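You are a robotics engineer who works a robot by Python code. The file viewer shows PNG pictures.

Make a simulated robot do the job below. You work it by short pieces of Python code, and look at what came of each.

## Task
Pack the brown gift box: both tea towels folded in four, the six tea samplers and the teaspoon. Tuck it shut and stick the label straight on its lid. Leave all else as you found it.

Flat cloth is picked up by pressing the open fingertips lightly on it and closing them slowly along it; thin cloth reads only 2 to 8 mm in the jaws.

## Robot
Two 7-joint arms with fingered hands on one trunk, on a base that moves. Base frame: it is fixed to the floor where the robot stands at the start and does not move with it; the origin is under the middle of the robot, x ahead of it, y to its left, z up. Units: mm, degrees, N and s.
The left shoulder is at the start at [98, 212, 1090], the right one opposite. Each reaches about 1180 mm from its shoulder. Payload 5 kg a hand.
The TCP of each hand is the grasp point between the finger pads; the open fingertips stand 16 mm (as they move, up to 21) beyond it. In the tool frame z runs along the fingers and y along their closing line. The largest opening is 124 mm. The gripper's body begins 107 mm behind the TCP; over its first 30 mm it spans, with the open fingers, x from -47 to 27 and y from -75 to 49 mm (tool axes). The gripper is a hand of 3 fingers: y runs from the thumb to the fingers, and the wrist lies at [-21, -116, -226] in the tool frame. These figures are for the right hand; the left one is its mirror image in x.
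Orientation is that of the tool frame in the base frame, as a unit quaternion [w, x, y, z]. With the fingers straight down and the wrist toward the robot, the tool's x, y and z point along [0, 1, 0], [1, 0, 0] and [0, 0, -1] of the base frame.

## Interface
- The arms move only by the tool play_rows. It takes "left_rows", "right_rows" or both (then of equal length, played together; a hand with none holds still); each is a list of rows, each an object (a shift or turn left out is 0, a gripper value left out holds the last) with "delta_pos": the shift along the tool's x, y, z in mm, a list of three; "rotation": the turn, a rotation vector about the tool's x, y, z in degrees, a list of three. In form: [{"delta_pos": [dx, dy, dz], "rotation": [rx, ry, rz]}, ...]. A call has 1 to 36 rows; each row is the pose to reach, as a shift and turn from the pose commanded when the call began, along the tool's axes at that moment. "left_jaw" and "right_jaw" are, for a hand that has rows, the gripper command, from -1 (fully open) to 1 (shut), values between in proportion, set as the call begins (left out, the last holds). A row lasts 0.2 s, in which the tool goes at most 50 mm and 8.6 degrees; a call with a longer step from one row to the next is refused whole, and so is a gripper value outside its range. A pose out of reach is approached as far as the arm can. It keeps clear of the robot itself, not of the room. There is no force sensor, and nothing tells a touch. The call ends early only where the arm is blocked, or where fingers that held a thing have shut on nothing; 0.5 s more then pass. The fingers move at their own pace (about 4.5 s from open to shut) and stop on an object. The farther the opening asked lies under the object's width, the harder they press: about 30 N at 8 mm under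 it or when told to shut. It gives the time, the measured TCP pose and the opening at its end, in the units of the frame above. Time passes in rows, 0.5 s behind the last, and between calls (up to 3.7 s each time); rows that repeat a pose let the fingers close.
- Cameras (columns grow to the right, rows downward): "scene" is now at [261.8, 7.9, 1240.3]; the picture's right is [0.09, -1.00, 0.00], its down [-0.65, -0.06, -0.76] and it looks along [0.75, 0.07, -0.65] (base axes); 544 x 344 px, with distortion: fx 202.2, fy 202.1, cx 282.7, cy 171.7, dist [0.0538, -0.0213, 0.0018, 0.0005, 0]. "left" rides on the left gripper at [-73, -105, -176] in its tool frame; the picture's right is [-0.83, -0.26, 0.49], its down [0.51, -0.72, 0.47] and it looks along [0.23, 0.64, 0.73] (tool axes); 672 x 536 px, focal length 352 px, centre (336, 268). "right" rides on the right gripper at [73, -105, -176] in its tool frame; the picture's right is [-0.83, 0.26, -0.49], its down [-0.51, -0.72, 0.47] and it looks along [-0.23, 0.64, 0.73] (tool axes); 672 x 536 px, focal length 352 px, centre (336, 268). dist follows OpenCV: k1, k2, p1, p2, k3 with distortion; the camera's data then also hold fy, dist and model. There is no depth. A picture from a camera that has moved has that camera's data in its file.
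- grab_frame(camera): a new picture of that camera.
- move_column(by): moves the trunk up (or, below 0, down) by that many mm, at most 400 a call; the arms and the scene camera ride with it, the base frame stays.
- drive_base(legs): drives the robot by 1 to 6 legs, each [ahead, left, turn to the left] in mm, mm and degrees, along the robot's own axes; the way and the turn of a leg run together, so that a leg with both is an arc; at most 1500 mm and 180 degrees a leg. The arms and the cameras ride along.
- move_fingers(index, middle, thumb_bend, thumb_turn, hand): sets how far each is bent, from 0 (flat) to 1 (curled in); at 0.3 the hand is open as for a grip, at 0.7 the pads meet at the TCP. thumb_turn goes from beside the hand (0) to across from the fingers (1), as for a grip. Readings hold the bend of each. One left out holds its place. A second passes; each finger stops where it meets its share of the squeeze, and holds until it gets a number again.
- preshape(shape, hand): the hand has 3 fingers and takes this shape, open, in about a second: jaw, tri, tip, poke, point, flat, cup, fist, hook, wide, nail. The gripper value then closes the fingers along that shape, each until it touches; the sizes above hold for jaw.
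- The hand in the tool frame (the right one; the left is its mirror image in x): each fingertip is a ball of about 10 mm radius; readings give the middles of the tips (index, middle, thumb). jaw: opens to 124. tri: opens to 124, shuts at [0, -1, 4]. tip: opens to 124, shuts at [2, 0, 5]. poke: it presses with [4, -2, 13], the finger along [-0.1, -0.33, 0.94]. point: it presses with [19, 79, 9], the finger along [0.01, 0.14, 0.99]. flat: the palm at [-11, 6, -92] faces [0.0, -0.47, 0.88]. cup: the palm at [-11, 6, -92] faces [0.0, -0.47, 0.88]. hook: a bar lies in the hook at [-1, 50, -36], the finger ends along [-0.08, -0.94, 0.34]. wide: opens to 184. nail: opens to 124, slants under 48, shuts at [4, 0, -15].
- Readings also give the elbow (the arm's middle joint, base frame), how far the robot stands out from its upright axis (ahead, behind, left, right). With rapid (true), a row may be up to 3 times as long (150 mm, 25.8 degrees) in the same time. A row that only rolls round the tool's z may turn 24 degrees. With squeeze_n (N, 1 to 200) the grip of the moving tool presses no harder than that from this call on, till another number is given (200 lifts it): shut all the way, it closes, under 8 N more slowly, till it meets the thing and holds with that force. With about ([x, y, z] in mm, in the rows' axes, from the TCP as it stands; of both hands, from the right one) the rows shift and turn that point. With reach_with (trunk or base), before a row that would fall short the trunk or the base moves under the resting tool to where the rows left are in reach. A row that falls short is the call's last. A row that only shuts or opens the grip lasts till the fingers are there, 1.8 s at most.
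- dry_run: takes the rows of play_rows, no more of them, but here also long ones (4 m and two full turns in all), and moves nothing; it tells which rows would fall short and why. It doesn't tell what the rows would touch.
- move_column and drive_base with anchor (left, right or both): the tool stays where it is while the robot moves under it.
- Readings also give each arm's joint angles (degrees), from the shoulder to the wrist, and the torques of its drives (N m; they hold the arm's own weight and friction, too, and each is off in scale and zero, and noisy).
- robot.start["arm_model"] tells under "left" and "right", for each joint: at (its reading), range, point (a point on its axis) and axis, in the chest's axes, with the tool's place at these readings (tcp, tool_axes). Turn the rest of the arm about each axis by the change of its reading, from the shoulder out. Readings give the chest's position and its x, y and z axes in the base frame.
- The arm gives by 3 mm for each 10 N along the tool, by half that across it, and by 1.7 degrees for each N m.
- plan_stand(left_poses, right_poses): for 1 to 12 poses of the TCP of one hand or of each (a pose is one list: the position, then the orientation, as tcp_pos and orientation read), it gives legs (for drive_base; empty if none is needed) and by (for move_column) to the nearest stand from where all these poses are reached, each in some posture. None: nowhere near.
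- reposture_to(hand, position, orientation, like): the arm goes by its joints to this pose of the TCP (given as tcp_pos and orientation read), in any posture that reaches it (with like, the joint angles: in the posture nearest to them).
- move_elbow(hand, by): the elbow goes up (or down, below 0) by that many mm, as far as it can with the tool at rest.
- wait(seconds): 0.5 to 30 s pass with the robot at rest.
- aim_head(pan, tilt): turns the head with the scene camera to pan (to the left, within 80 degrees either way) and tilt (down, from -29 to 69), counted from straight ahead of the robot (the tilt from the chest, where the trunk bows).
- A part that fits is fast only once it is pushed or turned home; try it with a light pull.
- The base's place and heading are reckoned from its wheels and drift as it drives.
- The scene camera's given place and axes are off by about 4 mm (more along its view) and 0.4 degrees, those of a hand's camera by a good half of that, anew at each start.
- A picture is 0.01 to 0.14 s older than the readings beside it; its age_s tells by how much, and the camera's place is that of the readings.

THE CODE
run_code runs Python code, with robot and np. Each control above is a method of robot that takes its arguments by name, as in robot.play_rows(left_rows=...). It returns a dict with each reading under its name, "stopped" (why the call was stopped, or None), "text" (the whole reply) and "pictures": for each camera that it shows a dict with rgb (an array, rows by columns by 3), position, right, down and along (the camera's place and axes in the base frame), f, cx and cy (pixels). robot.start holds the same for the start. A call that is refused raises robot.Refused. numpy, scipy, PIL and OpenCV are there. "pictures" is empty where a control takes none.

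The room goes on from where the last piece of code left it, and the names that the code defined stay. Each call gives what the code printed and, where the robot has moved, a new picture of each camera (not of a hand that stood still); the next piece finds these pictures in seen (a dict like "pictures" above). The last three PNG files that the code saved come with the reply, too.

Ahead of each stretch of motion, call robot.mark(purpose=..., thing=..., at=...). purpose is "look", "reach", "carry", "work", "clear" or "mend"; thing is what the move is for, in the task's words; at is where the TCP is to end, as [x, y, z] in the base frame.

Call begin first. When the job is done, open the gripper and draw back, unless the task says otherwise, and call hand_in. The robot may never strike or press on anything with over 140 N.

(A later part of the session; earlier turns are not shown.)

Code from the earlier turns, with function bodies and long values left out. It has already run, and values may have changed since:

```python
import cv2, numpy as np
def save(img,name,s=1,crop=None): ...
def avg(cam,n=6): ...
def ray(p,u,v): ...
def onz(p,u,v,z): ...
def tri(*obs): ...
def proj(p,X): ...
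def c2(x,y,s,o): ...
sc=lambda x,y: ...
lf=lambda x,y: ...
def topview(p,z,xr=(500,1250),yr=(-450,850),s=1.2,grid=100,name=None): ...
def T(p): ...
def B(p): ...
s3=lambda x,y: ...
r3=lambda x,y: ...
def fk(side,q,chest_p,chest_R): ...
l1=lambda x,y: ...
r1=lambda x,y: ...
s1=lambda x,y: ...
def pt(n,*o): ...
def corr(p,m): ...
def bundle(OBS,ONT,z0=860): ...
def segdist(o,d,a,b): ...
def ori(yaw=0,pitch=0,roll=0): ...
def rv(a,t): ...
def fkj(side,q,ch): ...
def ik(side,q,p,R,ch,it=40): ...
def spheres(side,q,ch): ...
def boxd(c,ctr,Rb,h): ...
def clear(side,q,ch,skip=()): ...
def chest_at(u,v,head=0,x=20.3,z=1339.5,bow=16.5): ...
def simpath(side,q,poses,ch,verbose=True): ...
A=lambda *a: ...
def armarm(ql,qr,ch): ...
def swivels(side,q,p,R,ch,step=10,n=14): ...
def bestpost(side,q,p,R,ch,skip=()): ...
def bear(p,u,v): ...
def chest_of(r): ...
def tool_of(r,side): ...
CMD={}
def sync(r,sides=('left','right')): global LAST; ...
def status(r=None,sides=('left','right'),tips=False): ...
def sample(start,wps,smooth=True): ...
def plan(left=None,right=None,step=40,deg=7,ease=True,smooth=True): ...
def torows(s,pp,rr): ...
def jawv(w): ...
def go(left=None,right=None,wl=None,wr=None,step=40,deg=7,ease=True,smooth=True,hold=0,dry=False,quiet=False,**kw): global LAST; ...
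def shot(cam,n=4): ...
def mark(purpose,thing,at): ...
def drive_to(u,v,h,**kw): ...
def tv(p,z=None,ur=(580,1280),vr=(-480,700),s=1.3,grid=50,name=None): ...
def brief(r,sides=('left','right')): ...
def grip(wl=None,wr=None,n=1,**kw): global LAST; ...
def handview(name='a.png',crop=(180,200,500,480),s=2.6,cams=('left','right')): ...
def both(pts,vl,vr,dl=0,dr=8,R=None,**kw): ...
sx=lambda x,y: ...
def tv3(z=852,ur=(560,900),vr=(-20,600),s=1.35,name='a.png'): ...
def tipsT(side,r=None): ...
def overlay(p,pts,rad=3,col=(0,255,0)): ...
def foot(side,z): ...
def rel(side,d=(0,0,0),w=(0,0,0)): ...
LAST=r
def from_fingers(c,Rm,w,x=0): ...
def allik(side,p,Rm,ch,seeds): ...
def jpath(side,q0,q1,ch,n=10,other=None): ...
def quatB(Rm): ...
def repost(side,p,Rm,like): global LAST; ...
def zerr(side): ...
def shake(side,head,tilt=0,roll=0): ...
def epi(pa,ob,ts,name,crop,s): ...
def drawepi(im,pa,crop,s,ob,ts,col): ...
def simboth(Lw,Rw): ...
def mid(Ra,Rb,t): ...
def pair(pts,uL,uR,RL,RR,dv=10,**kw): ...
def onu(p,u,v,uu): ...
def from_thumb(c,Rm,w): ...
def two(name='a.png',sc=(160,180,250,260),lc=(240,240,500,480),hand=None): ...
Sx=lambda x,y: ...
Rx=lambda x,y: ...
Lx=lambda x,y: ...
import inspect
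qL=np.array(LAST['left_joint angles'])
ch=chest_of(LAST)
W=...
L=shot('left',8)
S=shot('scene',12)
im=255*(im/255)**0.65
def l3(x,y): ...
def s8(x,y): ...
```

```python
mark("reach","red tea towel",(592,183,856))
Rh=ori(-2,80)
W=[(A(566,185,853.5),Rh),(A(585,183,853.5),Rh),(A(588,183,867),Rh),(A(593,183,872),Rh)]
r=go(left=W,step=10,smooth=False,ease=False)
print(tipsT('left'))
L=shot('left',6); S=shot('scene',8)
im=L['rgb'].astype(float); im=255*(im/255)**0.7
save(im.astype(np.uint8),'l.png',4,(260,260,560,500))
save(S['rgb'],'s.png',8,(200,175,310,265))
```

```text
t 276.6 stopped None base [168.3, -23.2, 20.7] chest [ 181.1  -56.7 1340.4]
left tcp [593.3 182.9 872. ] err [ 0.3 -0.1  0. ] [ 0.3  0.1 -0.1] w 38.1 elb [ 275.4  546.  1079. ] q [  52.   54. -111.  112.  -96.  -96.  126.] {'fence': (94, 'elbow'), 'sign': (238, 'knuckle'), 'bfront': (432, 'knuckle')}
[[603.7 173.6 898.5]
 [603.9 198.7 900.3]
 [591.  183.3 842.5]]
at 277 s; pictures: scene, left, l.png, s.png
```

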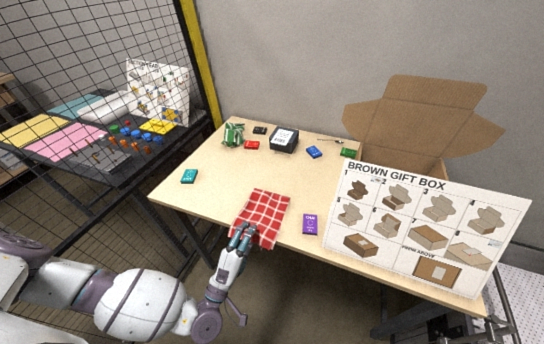

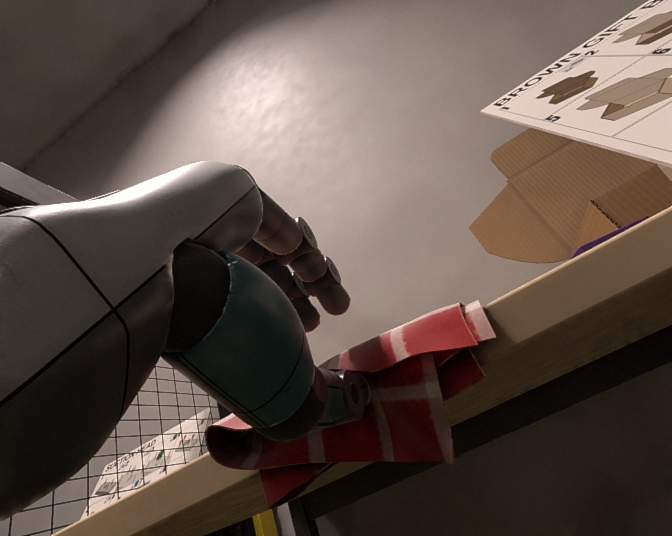

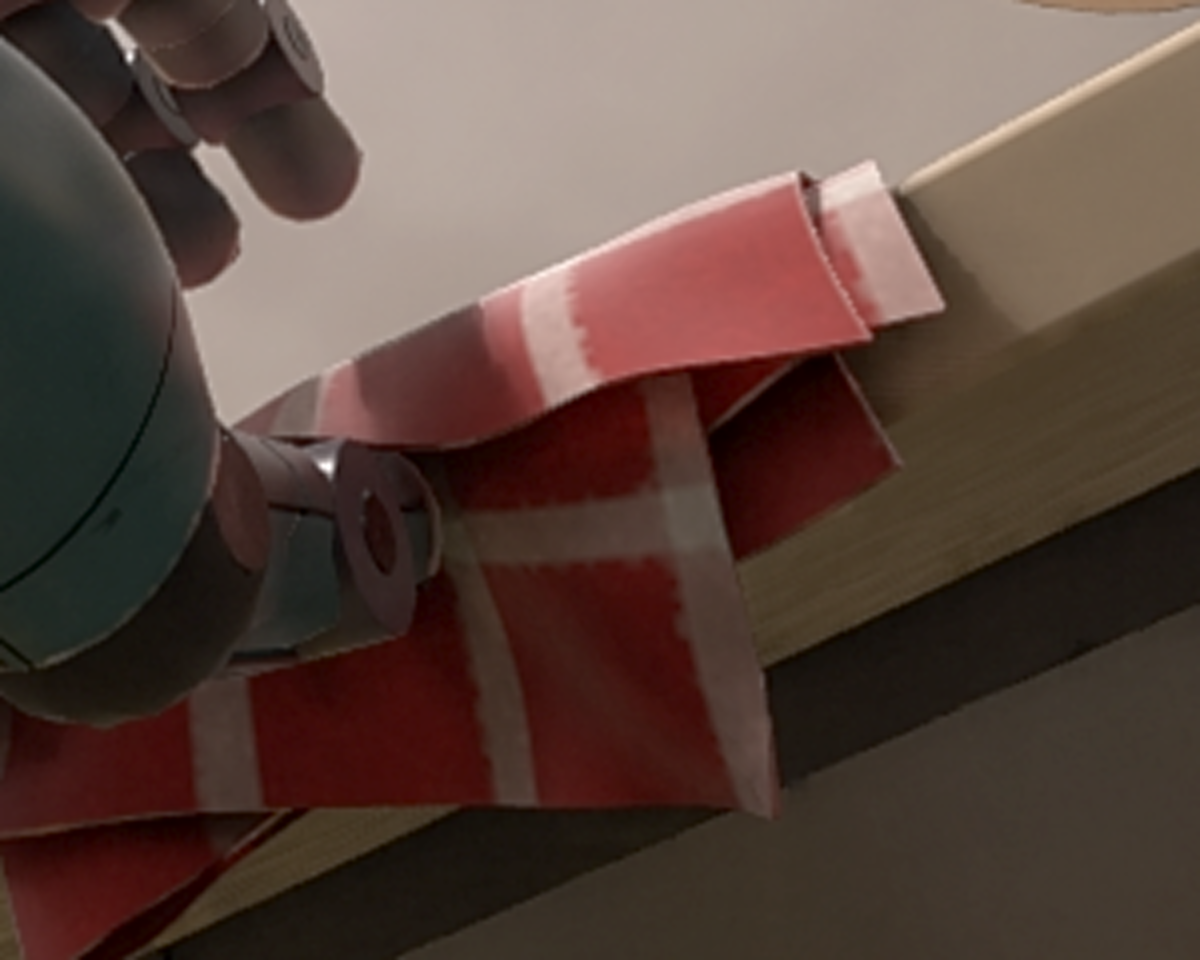

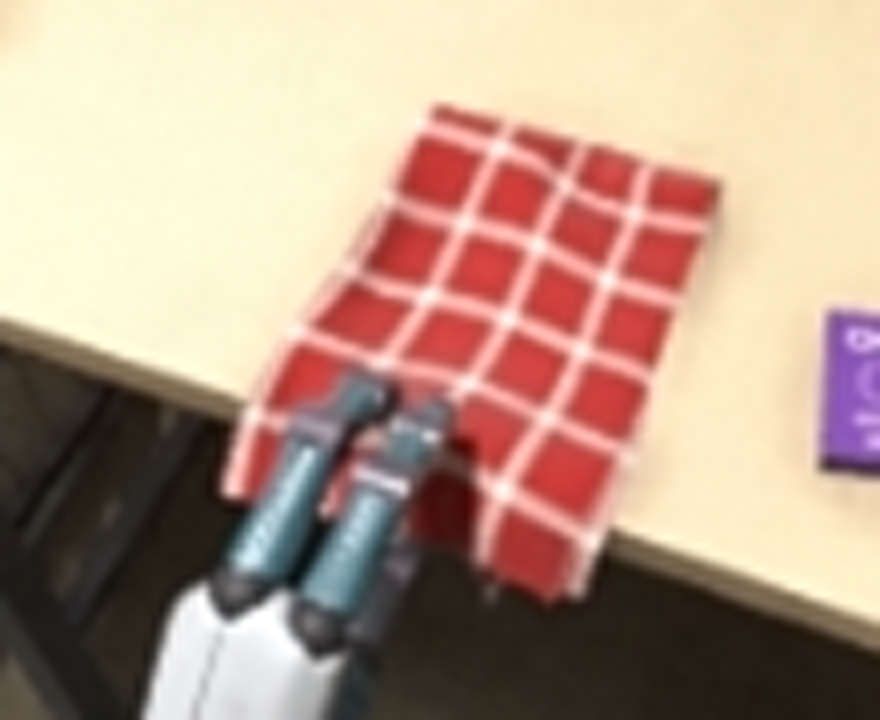

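```python
r=go(left=[(A(592.5,183,856),Rh)],wl=0,step=2.4,ease=False,hold=3)
brief(r,['left']); print(tipsT('left'))
mark("work","red tea towel",(600,183,900))
r=go(left=[(A(596,183,900),Rh)],step=15)
L=shot('left',6); S=shot('scene',8)
im=L['rgb'].astype(float); im=255*(im/255)**0.7
save(im.astype(np.uint8),'l.png',3,(180,240,580,536))
save(S['rgb'],'s.png',8,(200,175,310,265))
```

```text
t 279.1 stopped None base [168.2, -23.2, 20.7] chest [ 179.7  -57.3 1340.5]
left tcp [590.3 182.3 859. ] err [-2.2 -0.7  3. ] [ 0.2 -0.4 -0.1] w 0.0 elb [ 275.5  540.9 1071.1] q [  52.   53. -110.  110.  -97.  -96.  128.] {'fence': (99, 'elbow'), 'sign': (237, 'knuckle'), 'bfront': (434, 'knuckle')}
left cmd [592.5 183.  856. ] err [-2.2 -0.7  3. ] [ 0.2 -0.4 -0.1] w 0.0 [[-8.1, 7.2, 6.2], [17.2, 4.0, 5.2], [0.3, -9.1, 3.0]] [11.8, 15.83, 4.86, 6.48, 0.66, -0.08, -0.16]
[[597.3 173.9 865. ]
 [596.7 199.2 862.1]
 [591.7 182.6 849.5]]
t 280.6 stopped None base [168.3, -23.2, 20.7] chest [ 181.3  -56.9 1339.9]
left tcp [596.2 183.1 900.1] err [0.2 0.1 0.1] [-0.1 -0.1  0.1] w 0.0 elb [ 272.3  555.7 1093. ] q [  54.   56. -110.  116.  -95.  -95.  125.] {'fence': (84, 'elbow'), 'sign': (241, 'thumb'), 'bfront': (431, 'knuckle')}
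at 282 s; pictures: scene, left, l.png, s.png
```

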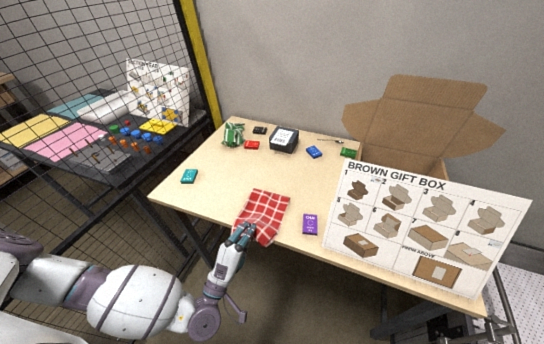

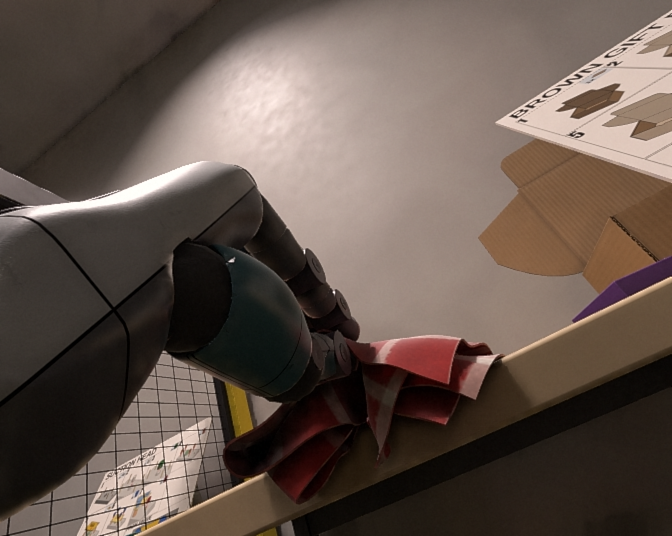

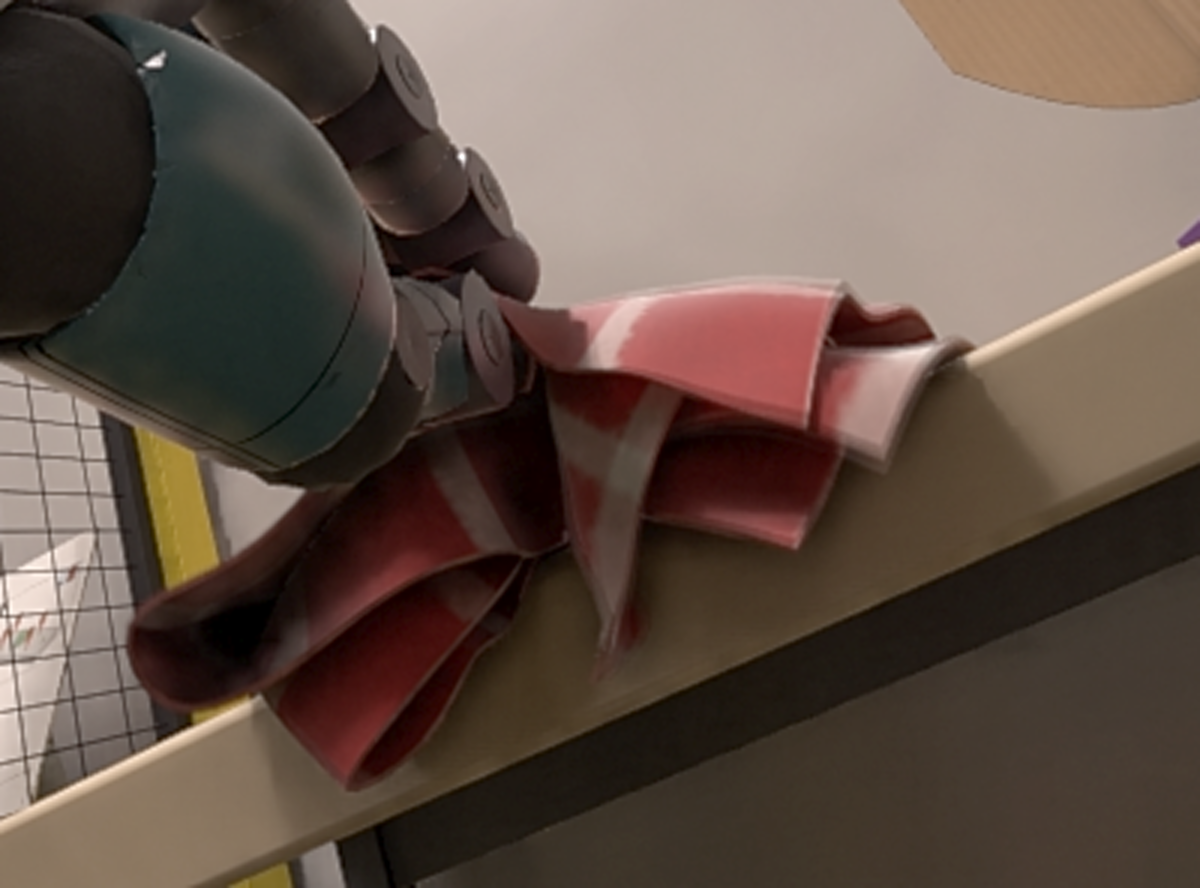

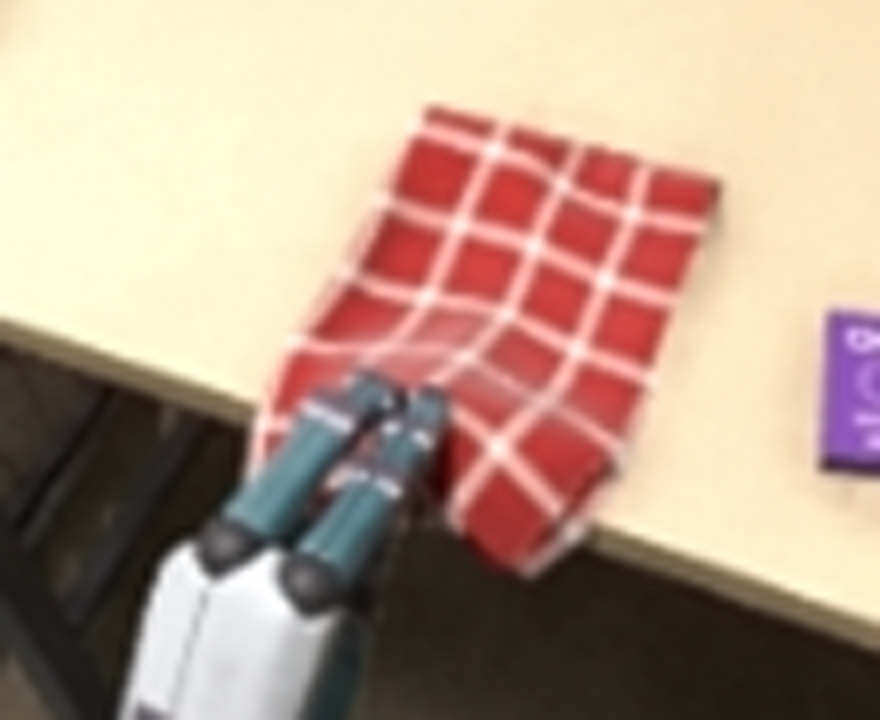

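```python
r=go(left=[(A(625,183,950),ori(-2,74)),(A(665,183,995),ori(-3,66))],step=22)
L=shot('left',6); S=shot('scene',8); R=shot('right',6)
im=L['rgb'].astype(float); im=255*(im/255)**0.7
save(im.astype(np.uint8),'l.png',3,(180,240,580,536))
save(S['rgb'],'s.png',8,(200,150,310,260))
save(R['rgb'],'r.png',6,(90,40,250,180))
```

```text
t 284.1 stopped None base [168.3, -23.2, 20.7] chest [ 181.5  -56.9 1339.7]
left tcp [665.2 182.9 995.4] err [ 0.2 -0.1  0.4] [-0.1 -0.3 -0.1] w 0.0 elb [ 270.7  592.8 1167.9] q [  65.   64. -104.  133.  -72.  -76.  116.] {'fence': (47, 'elbow'), 'sign': (238, 'thumb'), 'bfront': (379, 'knuckle')}
at 285 s; pictures: scene, left, l.png, s.png, r.png
```

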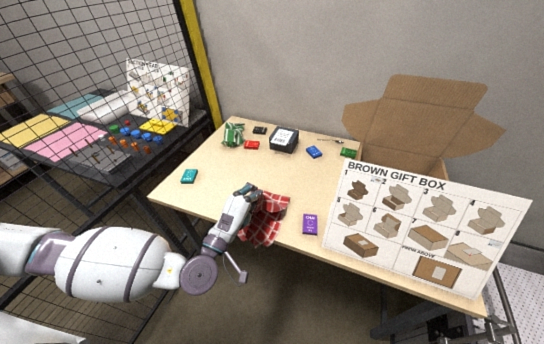

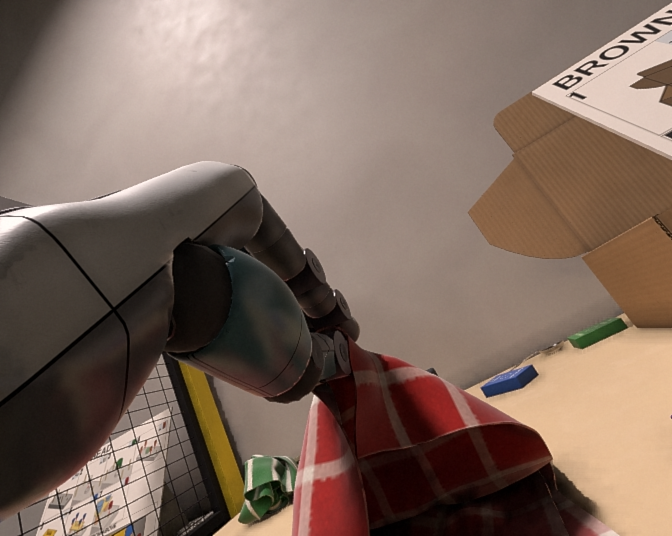

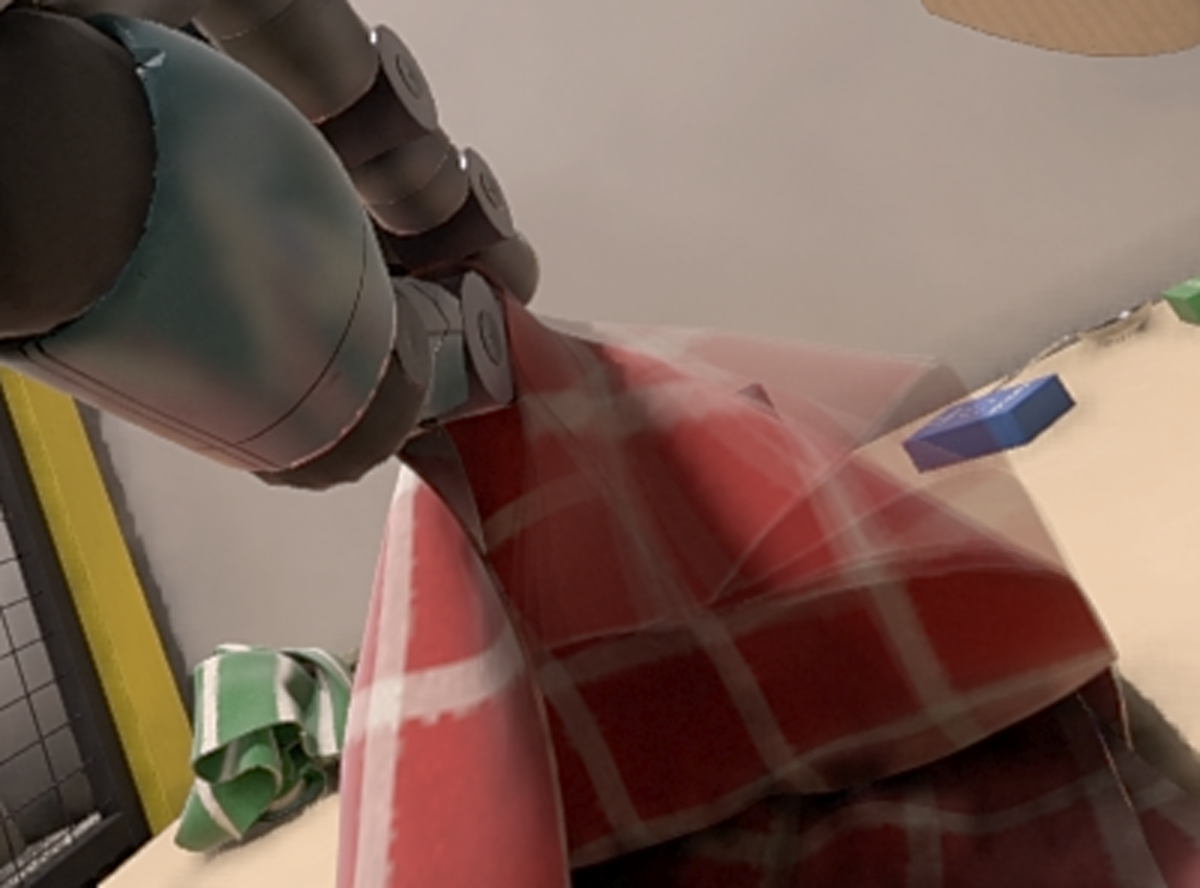

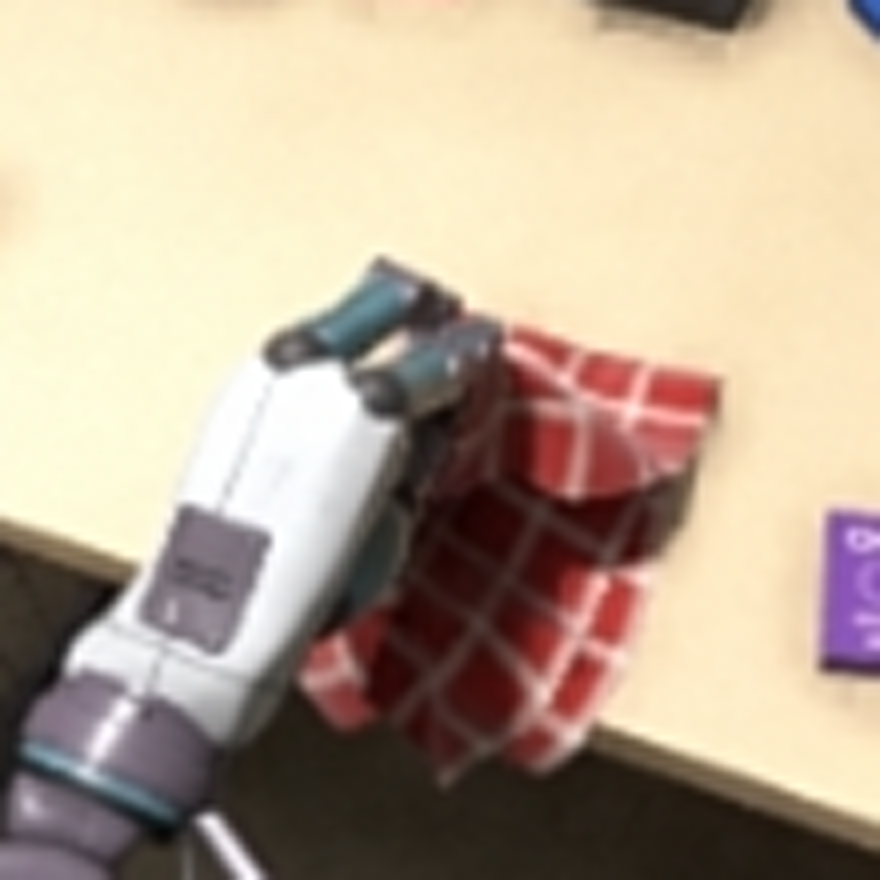

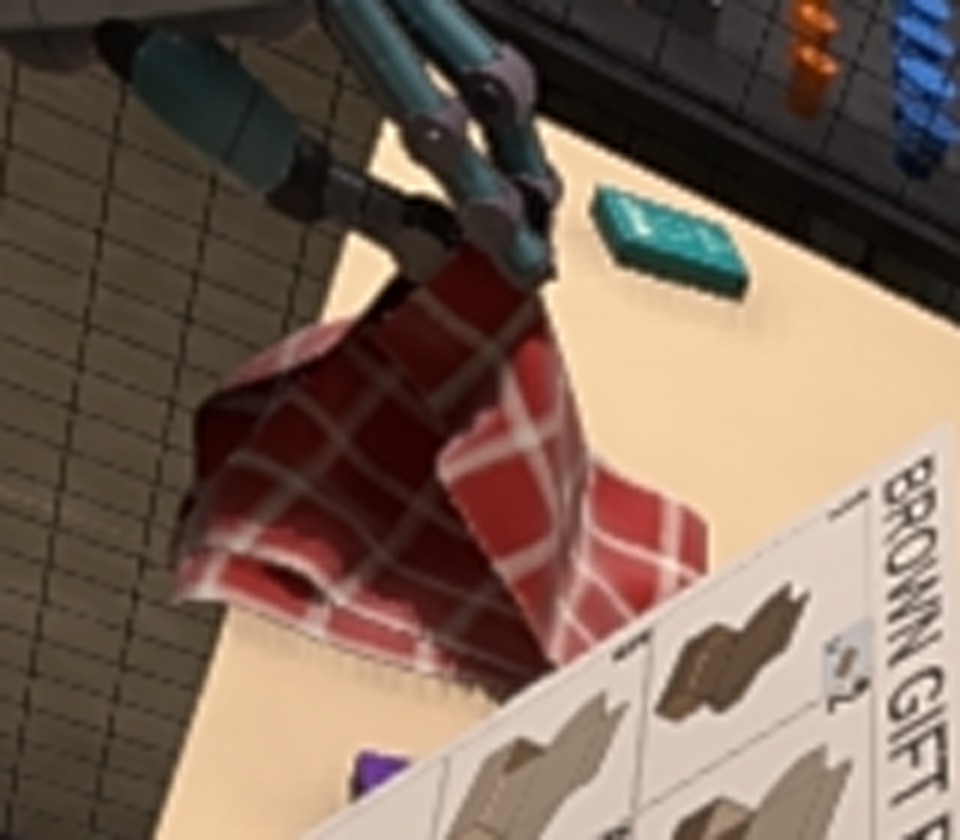

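```python
L=shot('left',6); S=shot('scene',8); R=shot('right',6)
im=L['rgb'].astype(float); im=255*(im/255)**0.7
save(im.astype(np.uint8),'l.png',3,(250,280,650,536))
save(S['rgb'],'s.png',10,(220,170,310,260))
im=R['rgb'].astype(float); im=255*(im/255)**0.7
save(im.astype(np.uint8),'r.png',8,(105,60,225,170))
print(LAST['t'])
```

```text
284.1
at 285 s; pictures: l.png, s.png, r.png
```

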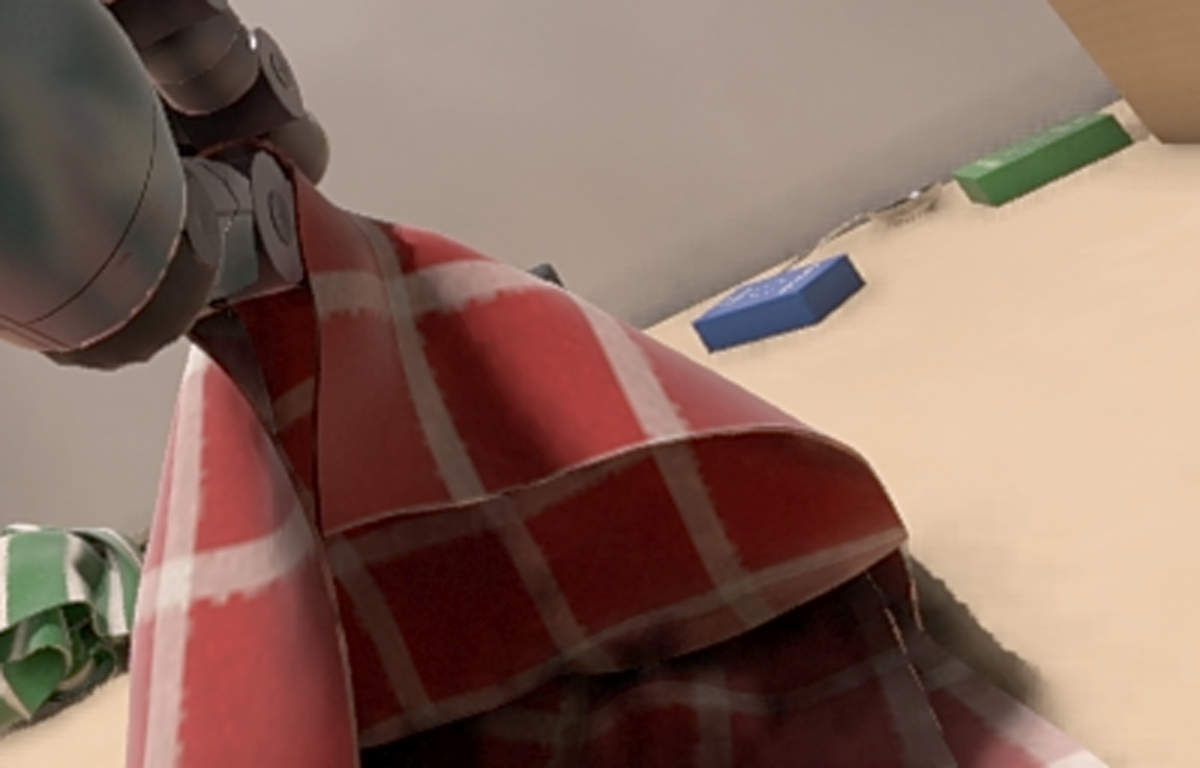

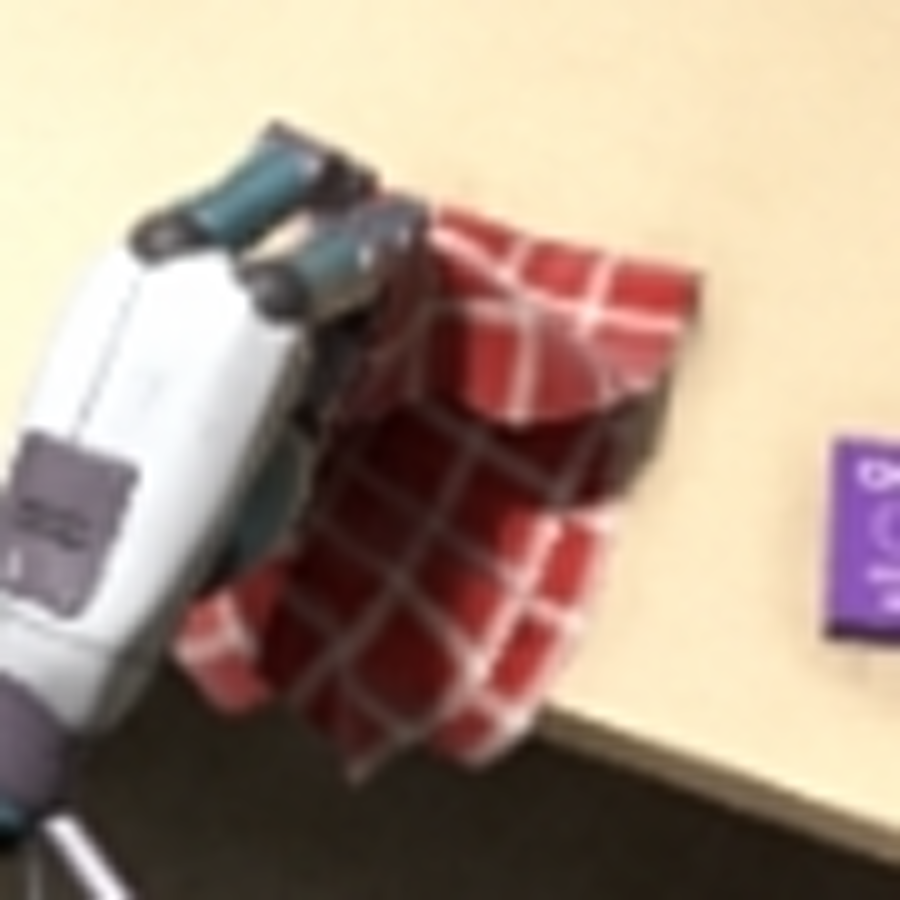

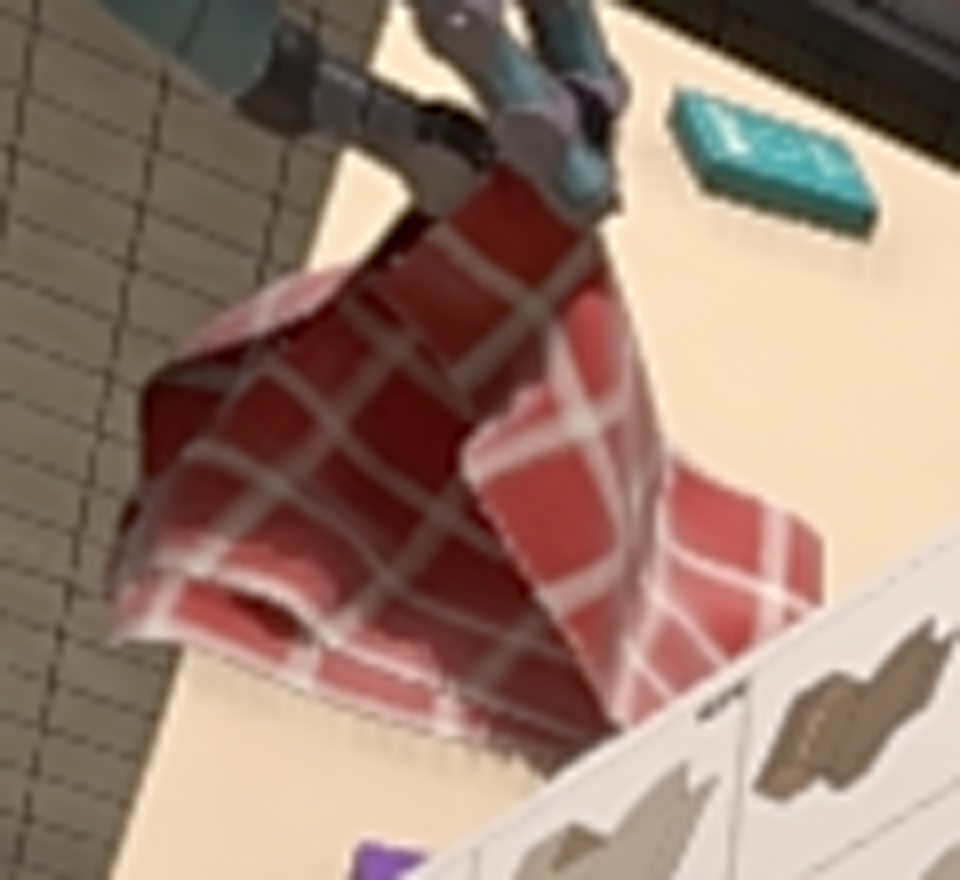

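```python
qL=np.array(LAST['left_joint angles']); qR=np.array(LAST['right_joint angles']); ch=chest_of(LAST)
Lw=[(A(660,185,985),ori(-3,66)),(A(655,188,972),ori(-5,67)),(A(648,192,955),ori(-8,68)),(A(640,196,940),ori(-10,70)),(A(632,200,925),ori(-12,72))]
Rw=[(A(760,-400,1300),ori(58,8)),(A(750,-130,1240),ori(52,25)),(A(660,0,1090),ori(46,48)),(A(545,50,920),ori(42,70)),(A(525,75,845),ori(42,82))]
simboth(Lw,Rw)
print(go(left=Lw,right=Rw,dry=True)['text'])
```

```text
left [660. 185. 985.] err 0 q [  64.   64. -105.  132.  -73.  -77.  117.] elb [ 268.  592. 1165.] {'fence': (48, 'elbow'), 'table': (107, 'thumb'), 'sign': (240, 'thumb')}
right [ 760. -400. 1300.] err 0 q [124.  91. -85. 113. 117. -69. -25.] elb [ 338. -731. 1346.] {'sign': (237, 'knuckle'), 'lid': (294, 'knuckle'), 'flaps': (337, 'knuckle')}
   gap (575, 'upper', 'upper') sep 672
left [655. 188. 972.] err 0 q [  64.   65. -106.  130.  -77.  -76.  121.] elb [ 263.  594. 1166.] {'fence': (46, 'elbow'), 'table': (95, 'thumb'), 'sign': (244, 'knuckle')}
right [ 750. -130. 1240.] err 0 q [117.  78. -92. 136.  73. -36.  27.] elb [ 443. -694. 1358.] {'sign': (172, 'thumb'), 'lid': (300, 'knuckle'), 'flaps': (328, 'knuckle')}
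   gap (418, 'knuckle', 'knuckle') sep 427
left [648. 192. 955.] err 0 q [  63.   65. -107.  127.  -82.  -74.  126.] elb [ 257.  595. 1167.] {'fence': (45, 'elbow'), 'table': (81, 'thumb'), 'sign': (250, 'knuckle')}
right [ 660.    0. 1090.] err 35 q [ 104.   58. -124.  142.  -43.  -52.  114.] elb [ 572. -602. 1301.] {'sign': (92, 'knuckle'), 'table': (215, 'thumb'), 'bfront': (252, 'knuckle')}
   gap (224, 'knuckle', 'knuckle') sep 235
left [640. 196. 940.] err 0 q [  62.   65. -108.  124.  -87.  -75.  130.] elb [ 254.  595. 1163.] {'fence': (45, 'elbow'), 'table': (70, 'thumb'), 'sign': (255, 'knuckle')}
right [545.  50. 920.] err 0 q [  68.   38. -128.  126.  -85.  -87.  113.] elb [ 571. -484. 1073.] {'sign': (76, 'elbow'), 'table': (100, 'fore'), 'bfront': (243, 'elbow')}
   gap (127, 'cam', 'thumb') sep 175
left [632. 200. 925.] err 0 q [  61.   65. -109.  121.  -92.  -77.  134.] elb [ 253.  593. 1158.] {'fence': (47, 'elbow'), 'table': (63, 'thumb'), 'sign': (261, 'knuckle')}
right [525.  75. 845.] err 0 q [  60.   29. -127.  107.  -98.  -96.  120.] elb [ 545. -422. 1005.] {'sign': (62, 'elbow'), 'table': (64, 'fore'), 'bfront': (244, 'elbow')}
   gap (102, 'cam', 'knuckle') sep 183
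27 rows: right hand would fall short: row 17, 18, 19, 20, 21, 22, 23, 24, 25, 26, 27 (row 17: joint 4 at its end (1 is at the shoulder); short by 43.0 mm and 4.0 degrees; another posture of the arm reaches the last pose; with reach_with the robot looks for a place from which the rows are in reach)
left fingertips at the last pose, as now bent (base frame): [[587.0, 314.0, 929.0], [585.0, 334.0, 926.0], [581.0, 322.0, 915.0]]
right fingertips at the last pose, as now bent (base frame): [[498.0, 191.0, 879.0], [518.0, 176.0, 880.0], [499.0, 177.0, 810.0]]
right hand would fall short: row 17, 18, 19, 20, 21, 22, 23, 24, 25, 26, 27 (row 17: joint 4 at its end (1 is at the shoulder); short by 43.0 mm and 4.0 degrees; another posture of the arm reaches the last pose; with reach_with the robot looks for a place from which the rows are in reach)
left fingertips at the last pose, as now bent (base frame): [[587.0, 314.0, 929.0], [585.0, 334.0, 926.0], [581.0, 322.0, 915.0]]
right fingertips at the last pose, as now bent (base frame): [[498.0, 191.0, 879.0], [518.0, 176.0, 880.0], [499.0, 177.0, 810.0]]
at 285 s; pictures: scene
```

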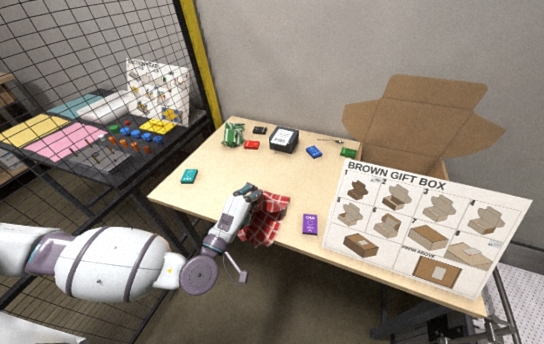

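```python
for Rw in ([(A(790,-400,1300),ori(58,5)),(A(800,-120,1240),ori(50,15)),(A(760,40,1110),ori(42,32)),(A(660,65,975),ori(38,58)),(A(545,65,905),ori(38,76)),(A(520,70,845),ori(38,84))],
           [(A(790,-400,1300),ori(58,10)),(A(820,-120,1240),ori(50,30)),(A(760,40,1110),ori(40,52)),(A(660,60,975),ori(34,70)),(A(545,60,905),ori(34,80)),(A(520,70,845),ori(34,86))]):
    simpath('right',qR,Rw,ch)
    print(go(right=Rw,dry=True)['text'][:400])
```

```text
right [ 790. -400. 1300.] err 0 q [124.  86. -86. 109. 116. -72. -24.] elb [ 372. -722. 1356.] {'sign': (237, 'knuckle'), 'lid': (264, 'knuckle'), 'flaps': (311, 'knuckle')}
right [ 800. -120. 1240.] err 0 q [119.  68. -92. 126.  81. -46.  24.] elb [ 506. -656. 1379.] {'sign': (169, 'thumb'), 'lid': (242, 'knuckle'), 'flaps': (276, 'knuckle')}
right [ 760.   40. 1110.] err 0 q [ 93.  52. -90. 136.  12. -53.  76.] elb [ 601. -564. 1260.] {'sign': (75, 'thumb'), 'bfront': (243, 'thumb'), 'bleft': (243, 'thumb')}
right [660.  65. 975.] err 0 q [ 57.  46. -94. 132. -60. -61.  99.] elb [ 515. -543. 1064.] {'sign': (89, 'thumb'), 'table': (105, 'thumb'), 'bfront': (262, 'knuckle')}
right [545.  65. 905.] err 0 q [  44.   41. -101.  119.  -99.  -74.  113.] elb [ 449. -516.  987.] {'table': (113, 'thumb'), 'sign': (141, 'elbow'), 'bfront': (354, 'elbow')}
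right [520.  70. 845.] err 0 q [  40.   35. -103.  105. -111.  -83.  122.] elb [ 432. -478.  954.] {'table': (117, 'elbow'), 'sign': (135, 'elbow'), 'bfront': (362, 'elbow')}
29 rows: every row is in reach
every row is in reach
right fingertips at the last pose, as now bent (base frame): [[494.0, 185.0, 879.0], [513.0, 168.0, 880.0], [496.0, 172.0, 810.0]]
right [ 790. -400. 1300.] err 0 q [124.  89. -86. 110. 118. -67. -27.] elb [ 354. -727. 1350.] {'sign': (234, 'thumb'), 'lid': (268, 'knuckle'), 'flaps': (315, 'knuckle')}
right [ 820. -120. 1240.] err 0 q [115.  73. -94. 128.  67. -29.  30.] elb [ 474. -678. 1357.] {'sign': (147, 'thumb'), 'lid': (237, 'knuckle'), 'flaps': (270, 'knuckle')}
right [ 760.   40. 1110.] err 0 q [ 72.  53. -80. 136. -24. -50.  87.] elb [ 551. -578. 1159.] {'sign': (66, 'thumb'), 'table': (228, 'fore'), 'bfront': (228, 'thumb')}
right [660.  60. 975.] err 0 q [ 45.  44. -85. 126. -80. -61. 106.] elb [ 461. -536. 1011.] {'sign': (82, 'thumb'), 'table': (85, 'thumb'), 'bfront': (267, 'knuckle')}
right [545.  60. 905.] err 0 q [  36.   39.  -93.  117. -106.  -74.  114.] elb [ 404. -514.  962.] {'table': (114, 'thumb'), 'sign': (146, 'thumb'), 'bfront': (376, 'knuckle')}
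right [520.  70. 845.] err 0 q [  33.   34.  -95.  104. -115.  -82.  121.] elb [ 390. -476.  933.] {'table': (121, 'knuckle'), 'sign': (157, 'knuckle'), 'bfront': (404, 'elbow')}
29 rows: every row is in reach
every row is in reach
right fingertips at the last pose, as now bent (base frame): [[495.0, 184.0, 880.0], [512.0, 166.0, 881.0], [497.0, 173.0, 810.0]]
at 285 s; pictures: scene
```

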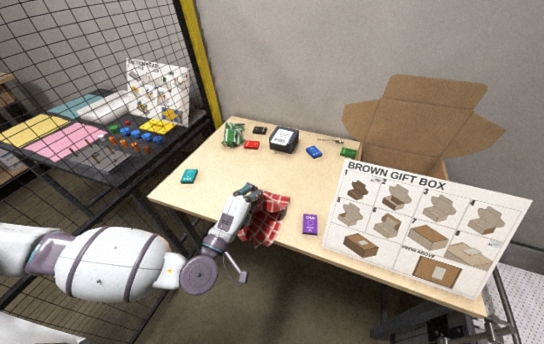

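```python
Rw=[(A(790,-400,1300),ori(58,5)),(A(800,-125,1245),ori(50,15)),(A(755,35,1120),ori(42,32)),(A(650,45,985),ori(38,58)),(A(540,50,905),ori(38,76)),(A(520,70,845),ori(38,84))]
q=qR.copy(); prev=CMD['right']; worst=999
for p,Rm in Rw:
    for t in (0.25,0.5,0.75,1):
        pp=prev[0]+(p-prev[0])*t; RR=mid(prev[1],Rm,t)
        out=ik('right',q,pp,RR,ch); q=out[0] if isinstance(out,tuple) else out
        g=armarm(qL,q,ch); c=clear('right',q,ch)
        if g[0]<130 or min(v[0] for v in c.values())<70: print(np.round(pp),g,c)
    prev=(p,Rm)
```

```text
[ 676.   42. 1019.] (114, 'cam', 'cam') {'sign': (91, 'knuckle'), 'table': (158, 'thumb'), 'bfront': (251, 'knuckle')}
[650.  45. 985.] (91, 'cam', 'cam') {'sign': (95, 'thumb'), 'table': (117, 'thumb'), 'bfront': (266, 'knuckle')}
[622.  46. 965.] (94, 'cam', 'cam') {'table': (101, 'thumb'), 'sign': (105, 'thumb'), 'bfront': (289, 'knuckle')}
[595.  48. 945.] (93, 'cam', 'knuckle') {'table': (96, 'thumb'), 'sign': (114, 'thumb'), 'bfront': (314, 'knuckle')}
[568.  49. 925.] (75, 'cam', 'knuckle') {'table': (102, 'thumb'), 'sign': (126, 'thumb'), 'bfront': (342, 'knuckle')}
[540.  50. 905.] (67, 'cam', 'knuckle') {'table': (118, 'thumb'), 'sign': (145, 'thumb'), 'bfront': (356, 'elbow')}
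[535.  55. 890.] (66, 'cam', 'knuckle') {'table': (120, 'thumb'), 'sign': (141, 'elbow'), 'bfront': (355, 'elbow')}
[530.  60. 875.] (68, 'cam', 'knuckle') {'table': (117, 'knuckle'), 'sign': (136, 'elbow'), 'bfront': (355, 'elbow')}
[525.  65. 860.] (73, 'cam', 'knuckle') {'table': (115, 'elbow'), 'sign': (133, 'elbow'), 'bfront': (355, 'elbow')}
[520.  70. 845.] (80, 'cam', 'knuckle') {'table': (113, 'elbow'), 'sign': (130, 'elbow'), 'bfront': (357, 'elbow')}
at 285 s; pictures: none, as the robot has not moved
```

```python
mark("mend","red tea towel",(520,70,845))
r=go(right=Rw,wr=36,step=45,deg=8)
R=shot('right',6); S=shot('scene',8)
im=R['rgb'].astype(float); im=255*(im/255)**0.7
save(im.astype(np.uint8),'r.png',2,(0,100,480,536))
save(S['rgb'],'s.png',10,(220,170,310,260))
```

```text
t 291.8 stopped None base [168.3, -23.2, 20.7] chest [ 181.6  -56.9 1339. ]
right tcp [520.7  69.9 845.2] err [ 0.7 -0.1  0.2] [ 0.  -0.2  0.1] w 36.8 elb [ 433.2 -478.9  954. ] q [  41.   35. -103.  106. -111.  -83.  122.] {'sign': (134, 'elbow'), 'bfront': (362, 'elbow'), 'bright': (362, 'elbow')}
at 292 s; pictures: scene, right, r.png, s.png
```

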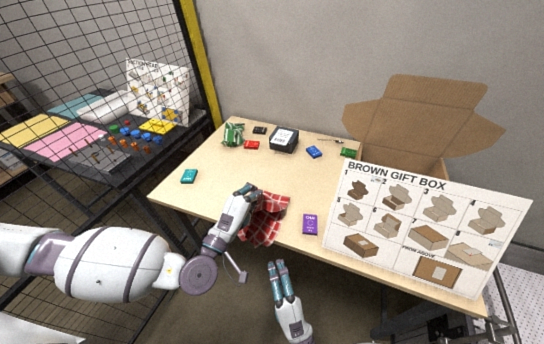

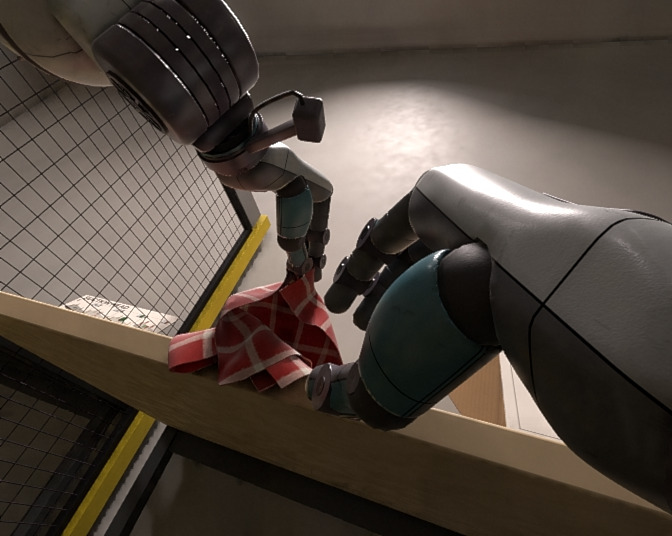

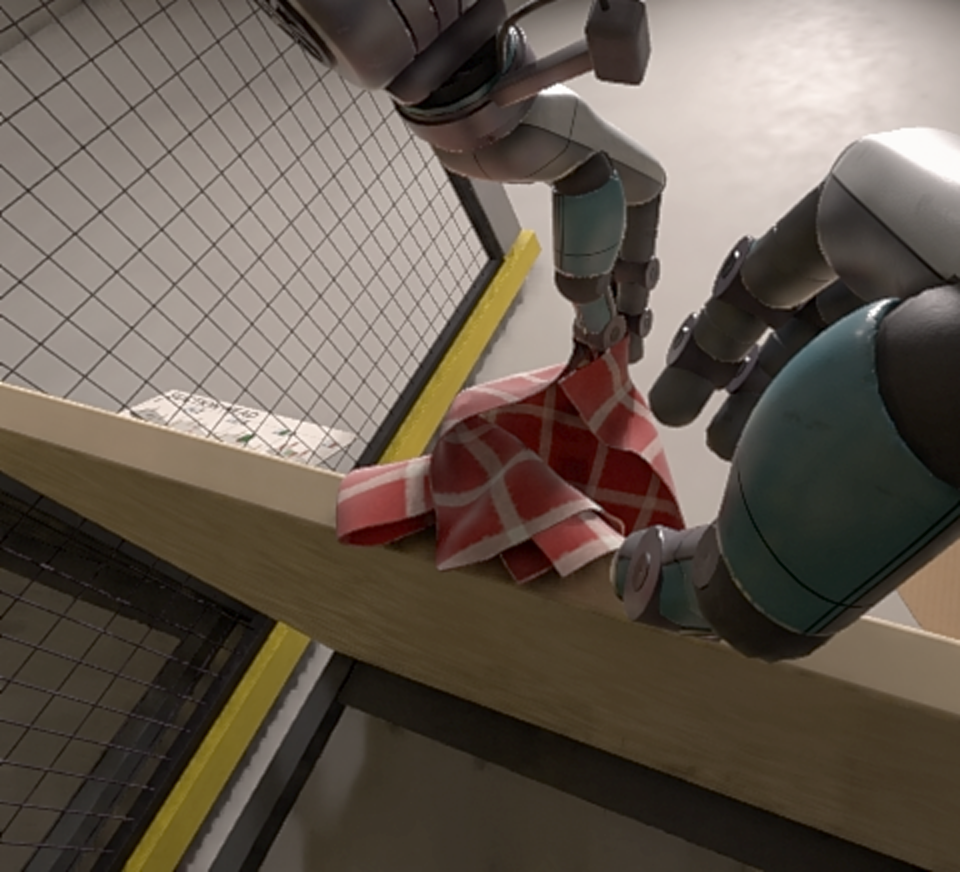

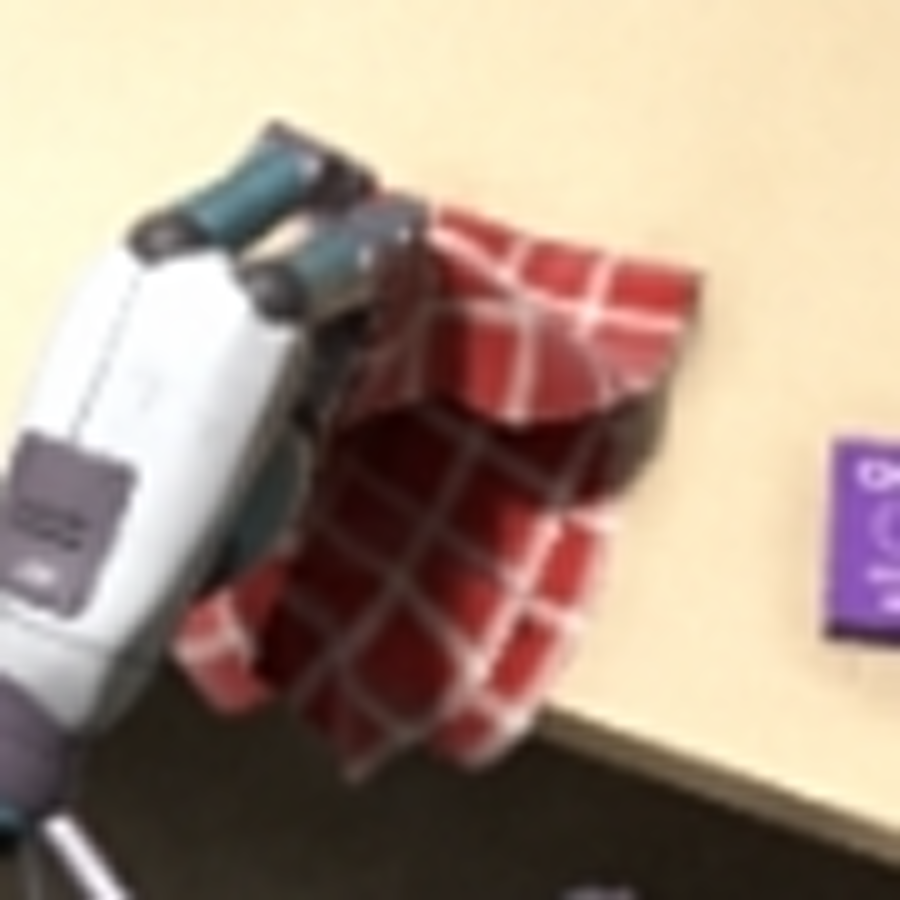

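```python
im=R['rgb'].astype(float); im=255*(im/255)**0.7
save(im.astype(np.uint8),'r.png',6,(155,260,355,410))
def r2(x,y): return (x/2-0.25,100+y/2-0.25)
def s10(x,y): return (220+x/10-0.45,170+y/10-0.45)
for nm,a,b in [('Ain corner',r2(439,570),s10(355,785)),('Ain edge x1',r2(520,533),s10(478,675)),('Ain hem stripe',r2(437,497),s10(285,705)),('Bin corner',r2(562,577),s10(478,768)),('Bfold corner',r2(338,535),s10(175,650))]:
    pt(nm,(R,*a),(S,*b))
```

```text
Ain corner [577.4 165.7 811.7] [0.7, 0.7]
Ain edge x1 [609.4 144.1 842. ] [12.4, 12.4]
Ain hem stripe [584.5 190.1 841.6] [1.2, 1.2]
Bin corner [591.5 123.9 826.1] [0.2, 0.2]
Bfold corner [601.3 241.5 819.3] [4.1, 4.1]
at 292 s; pictures: r.png
```

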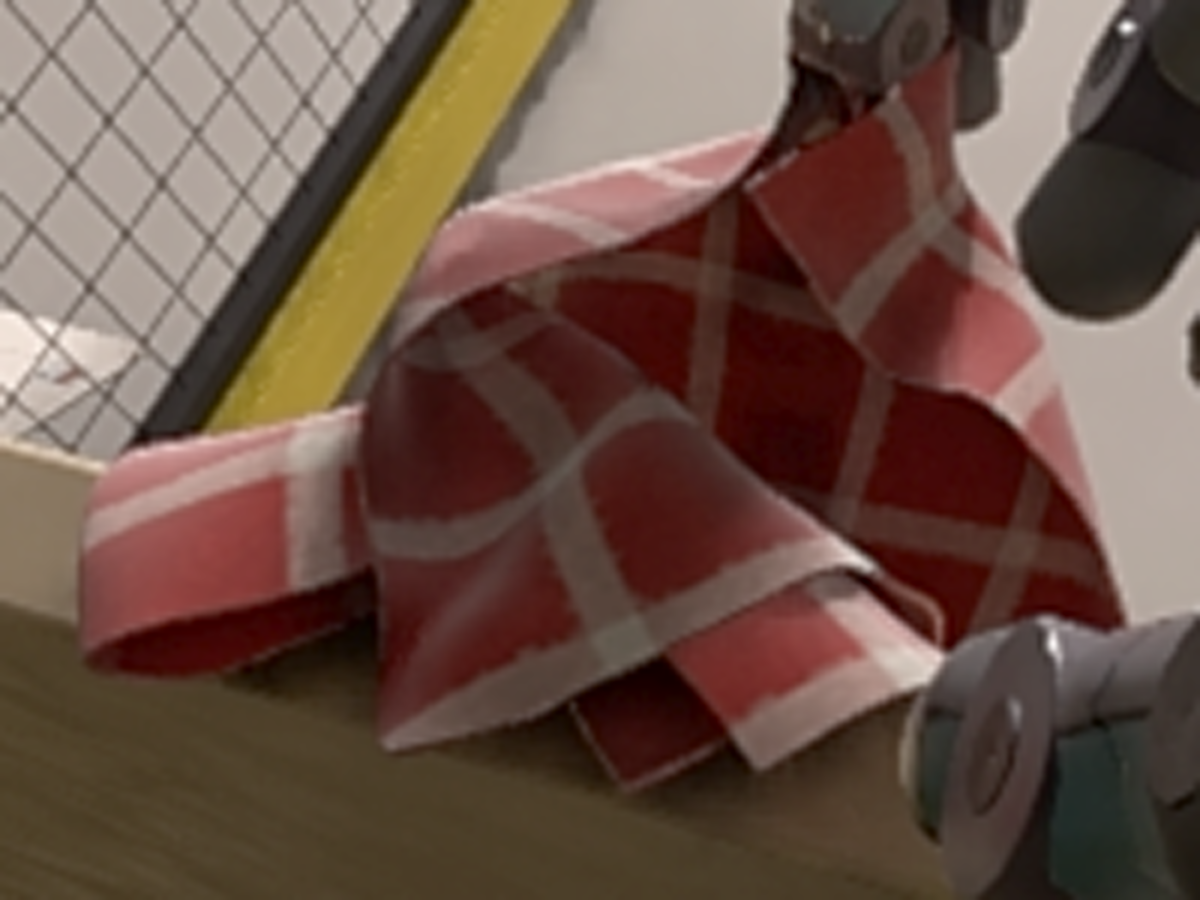

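```python
def tcp_for_thumb(side,th,Rm,w):
    return np.array(th,float)-Rm@np.array([0,-(w/2+11.3),4.2])
Rr=ori(25,84)
print(np.round(Rr,2), np.round(CMD['right'][1],2))
print(tipsT('right'))
```

```text
[[-0.4  0.1  0.9]
 [ 0.9  0.   0.4]
 [ 0.   1.  -0.1]] [[-0.6  0.1  0.8]
 [ 0.8  0.1  0.6]
 [-0.   1.  -0.1]]
[[520.7  82.  872.6]
 [536.3  61.3 871.9]
 [520.3  70.3 815.8]]
at 292 s; pictures: none, as the robot has not moved
```

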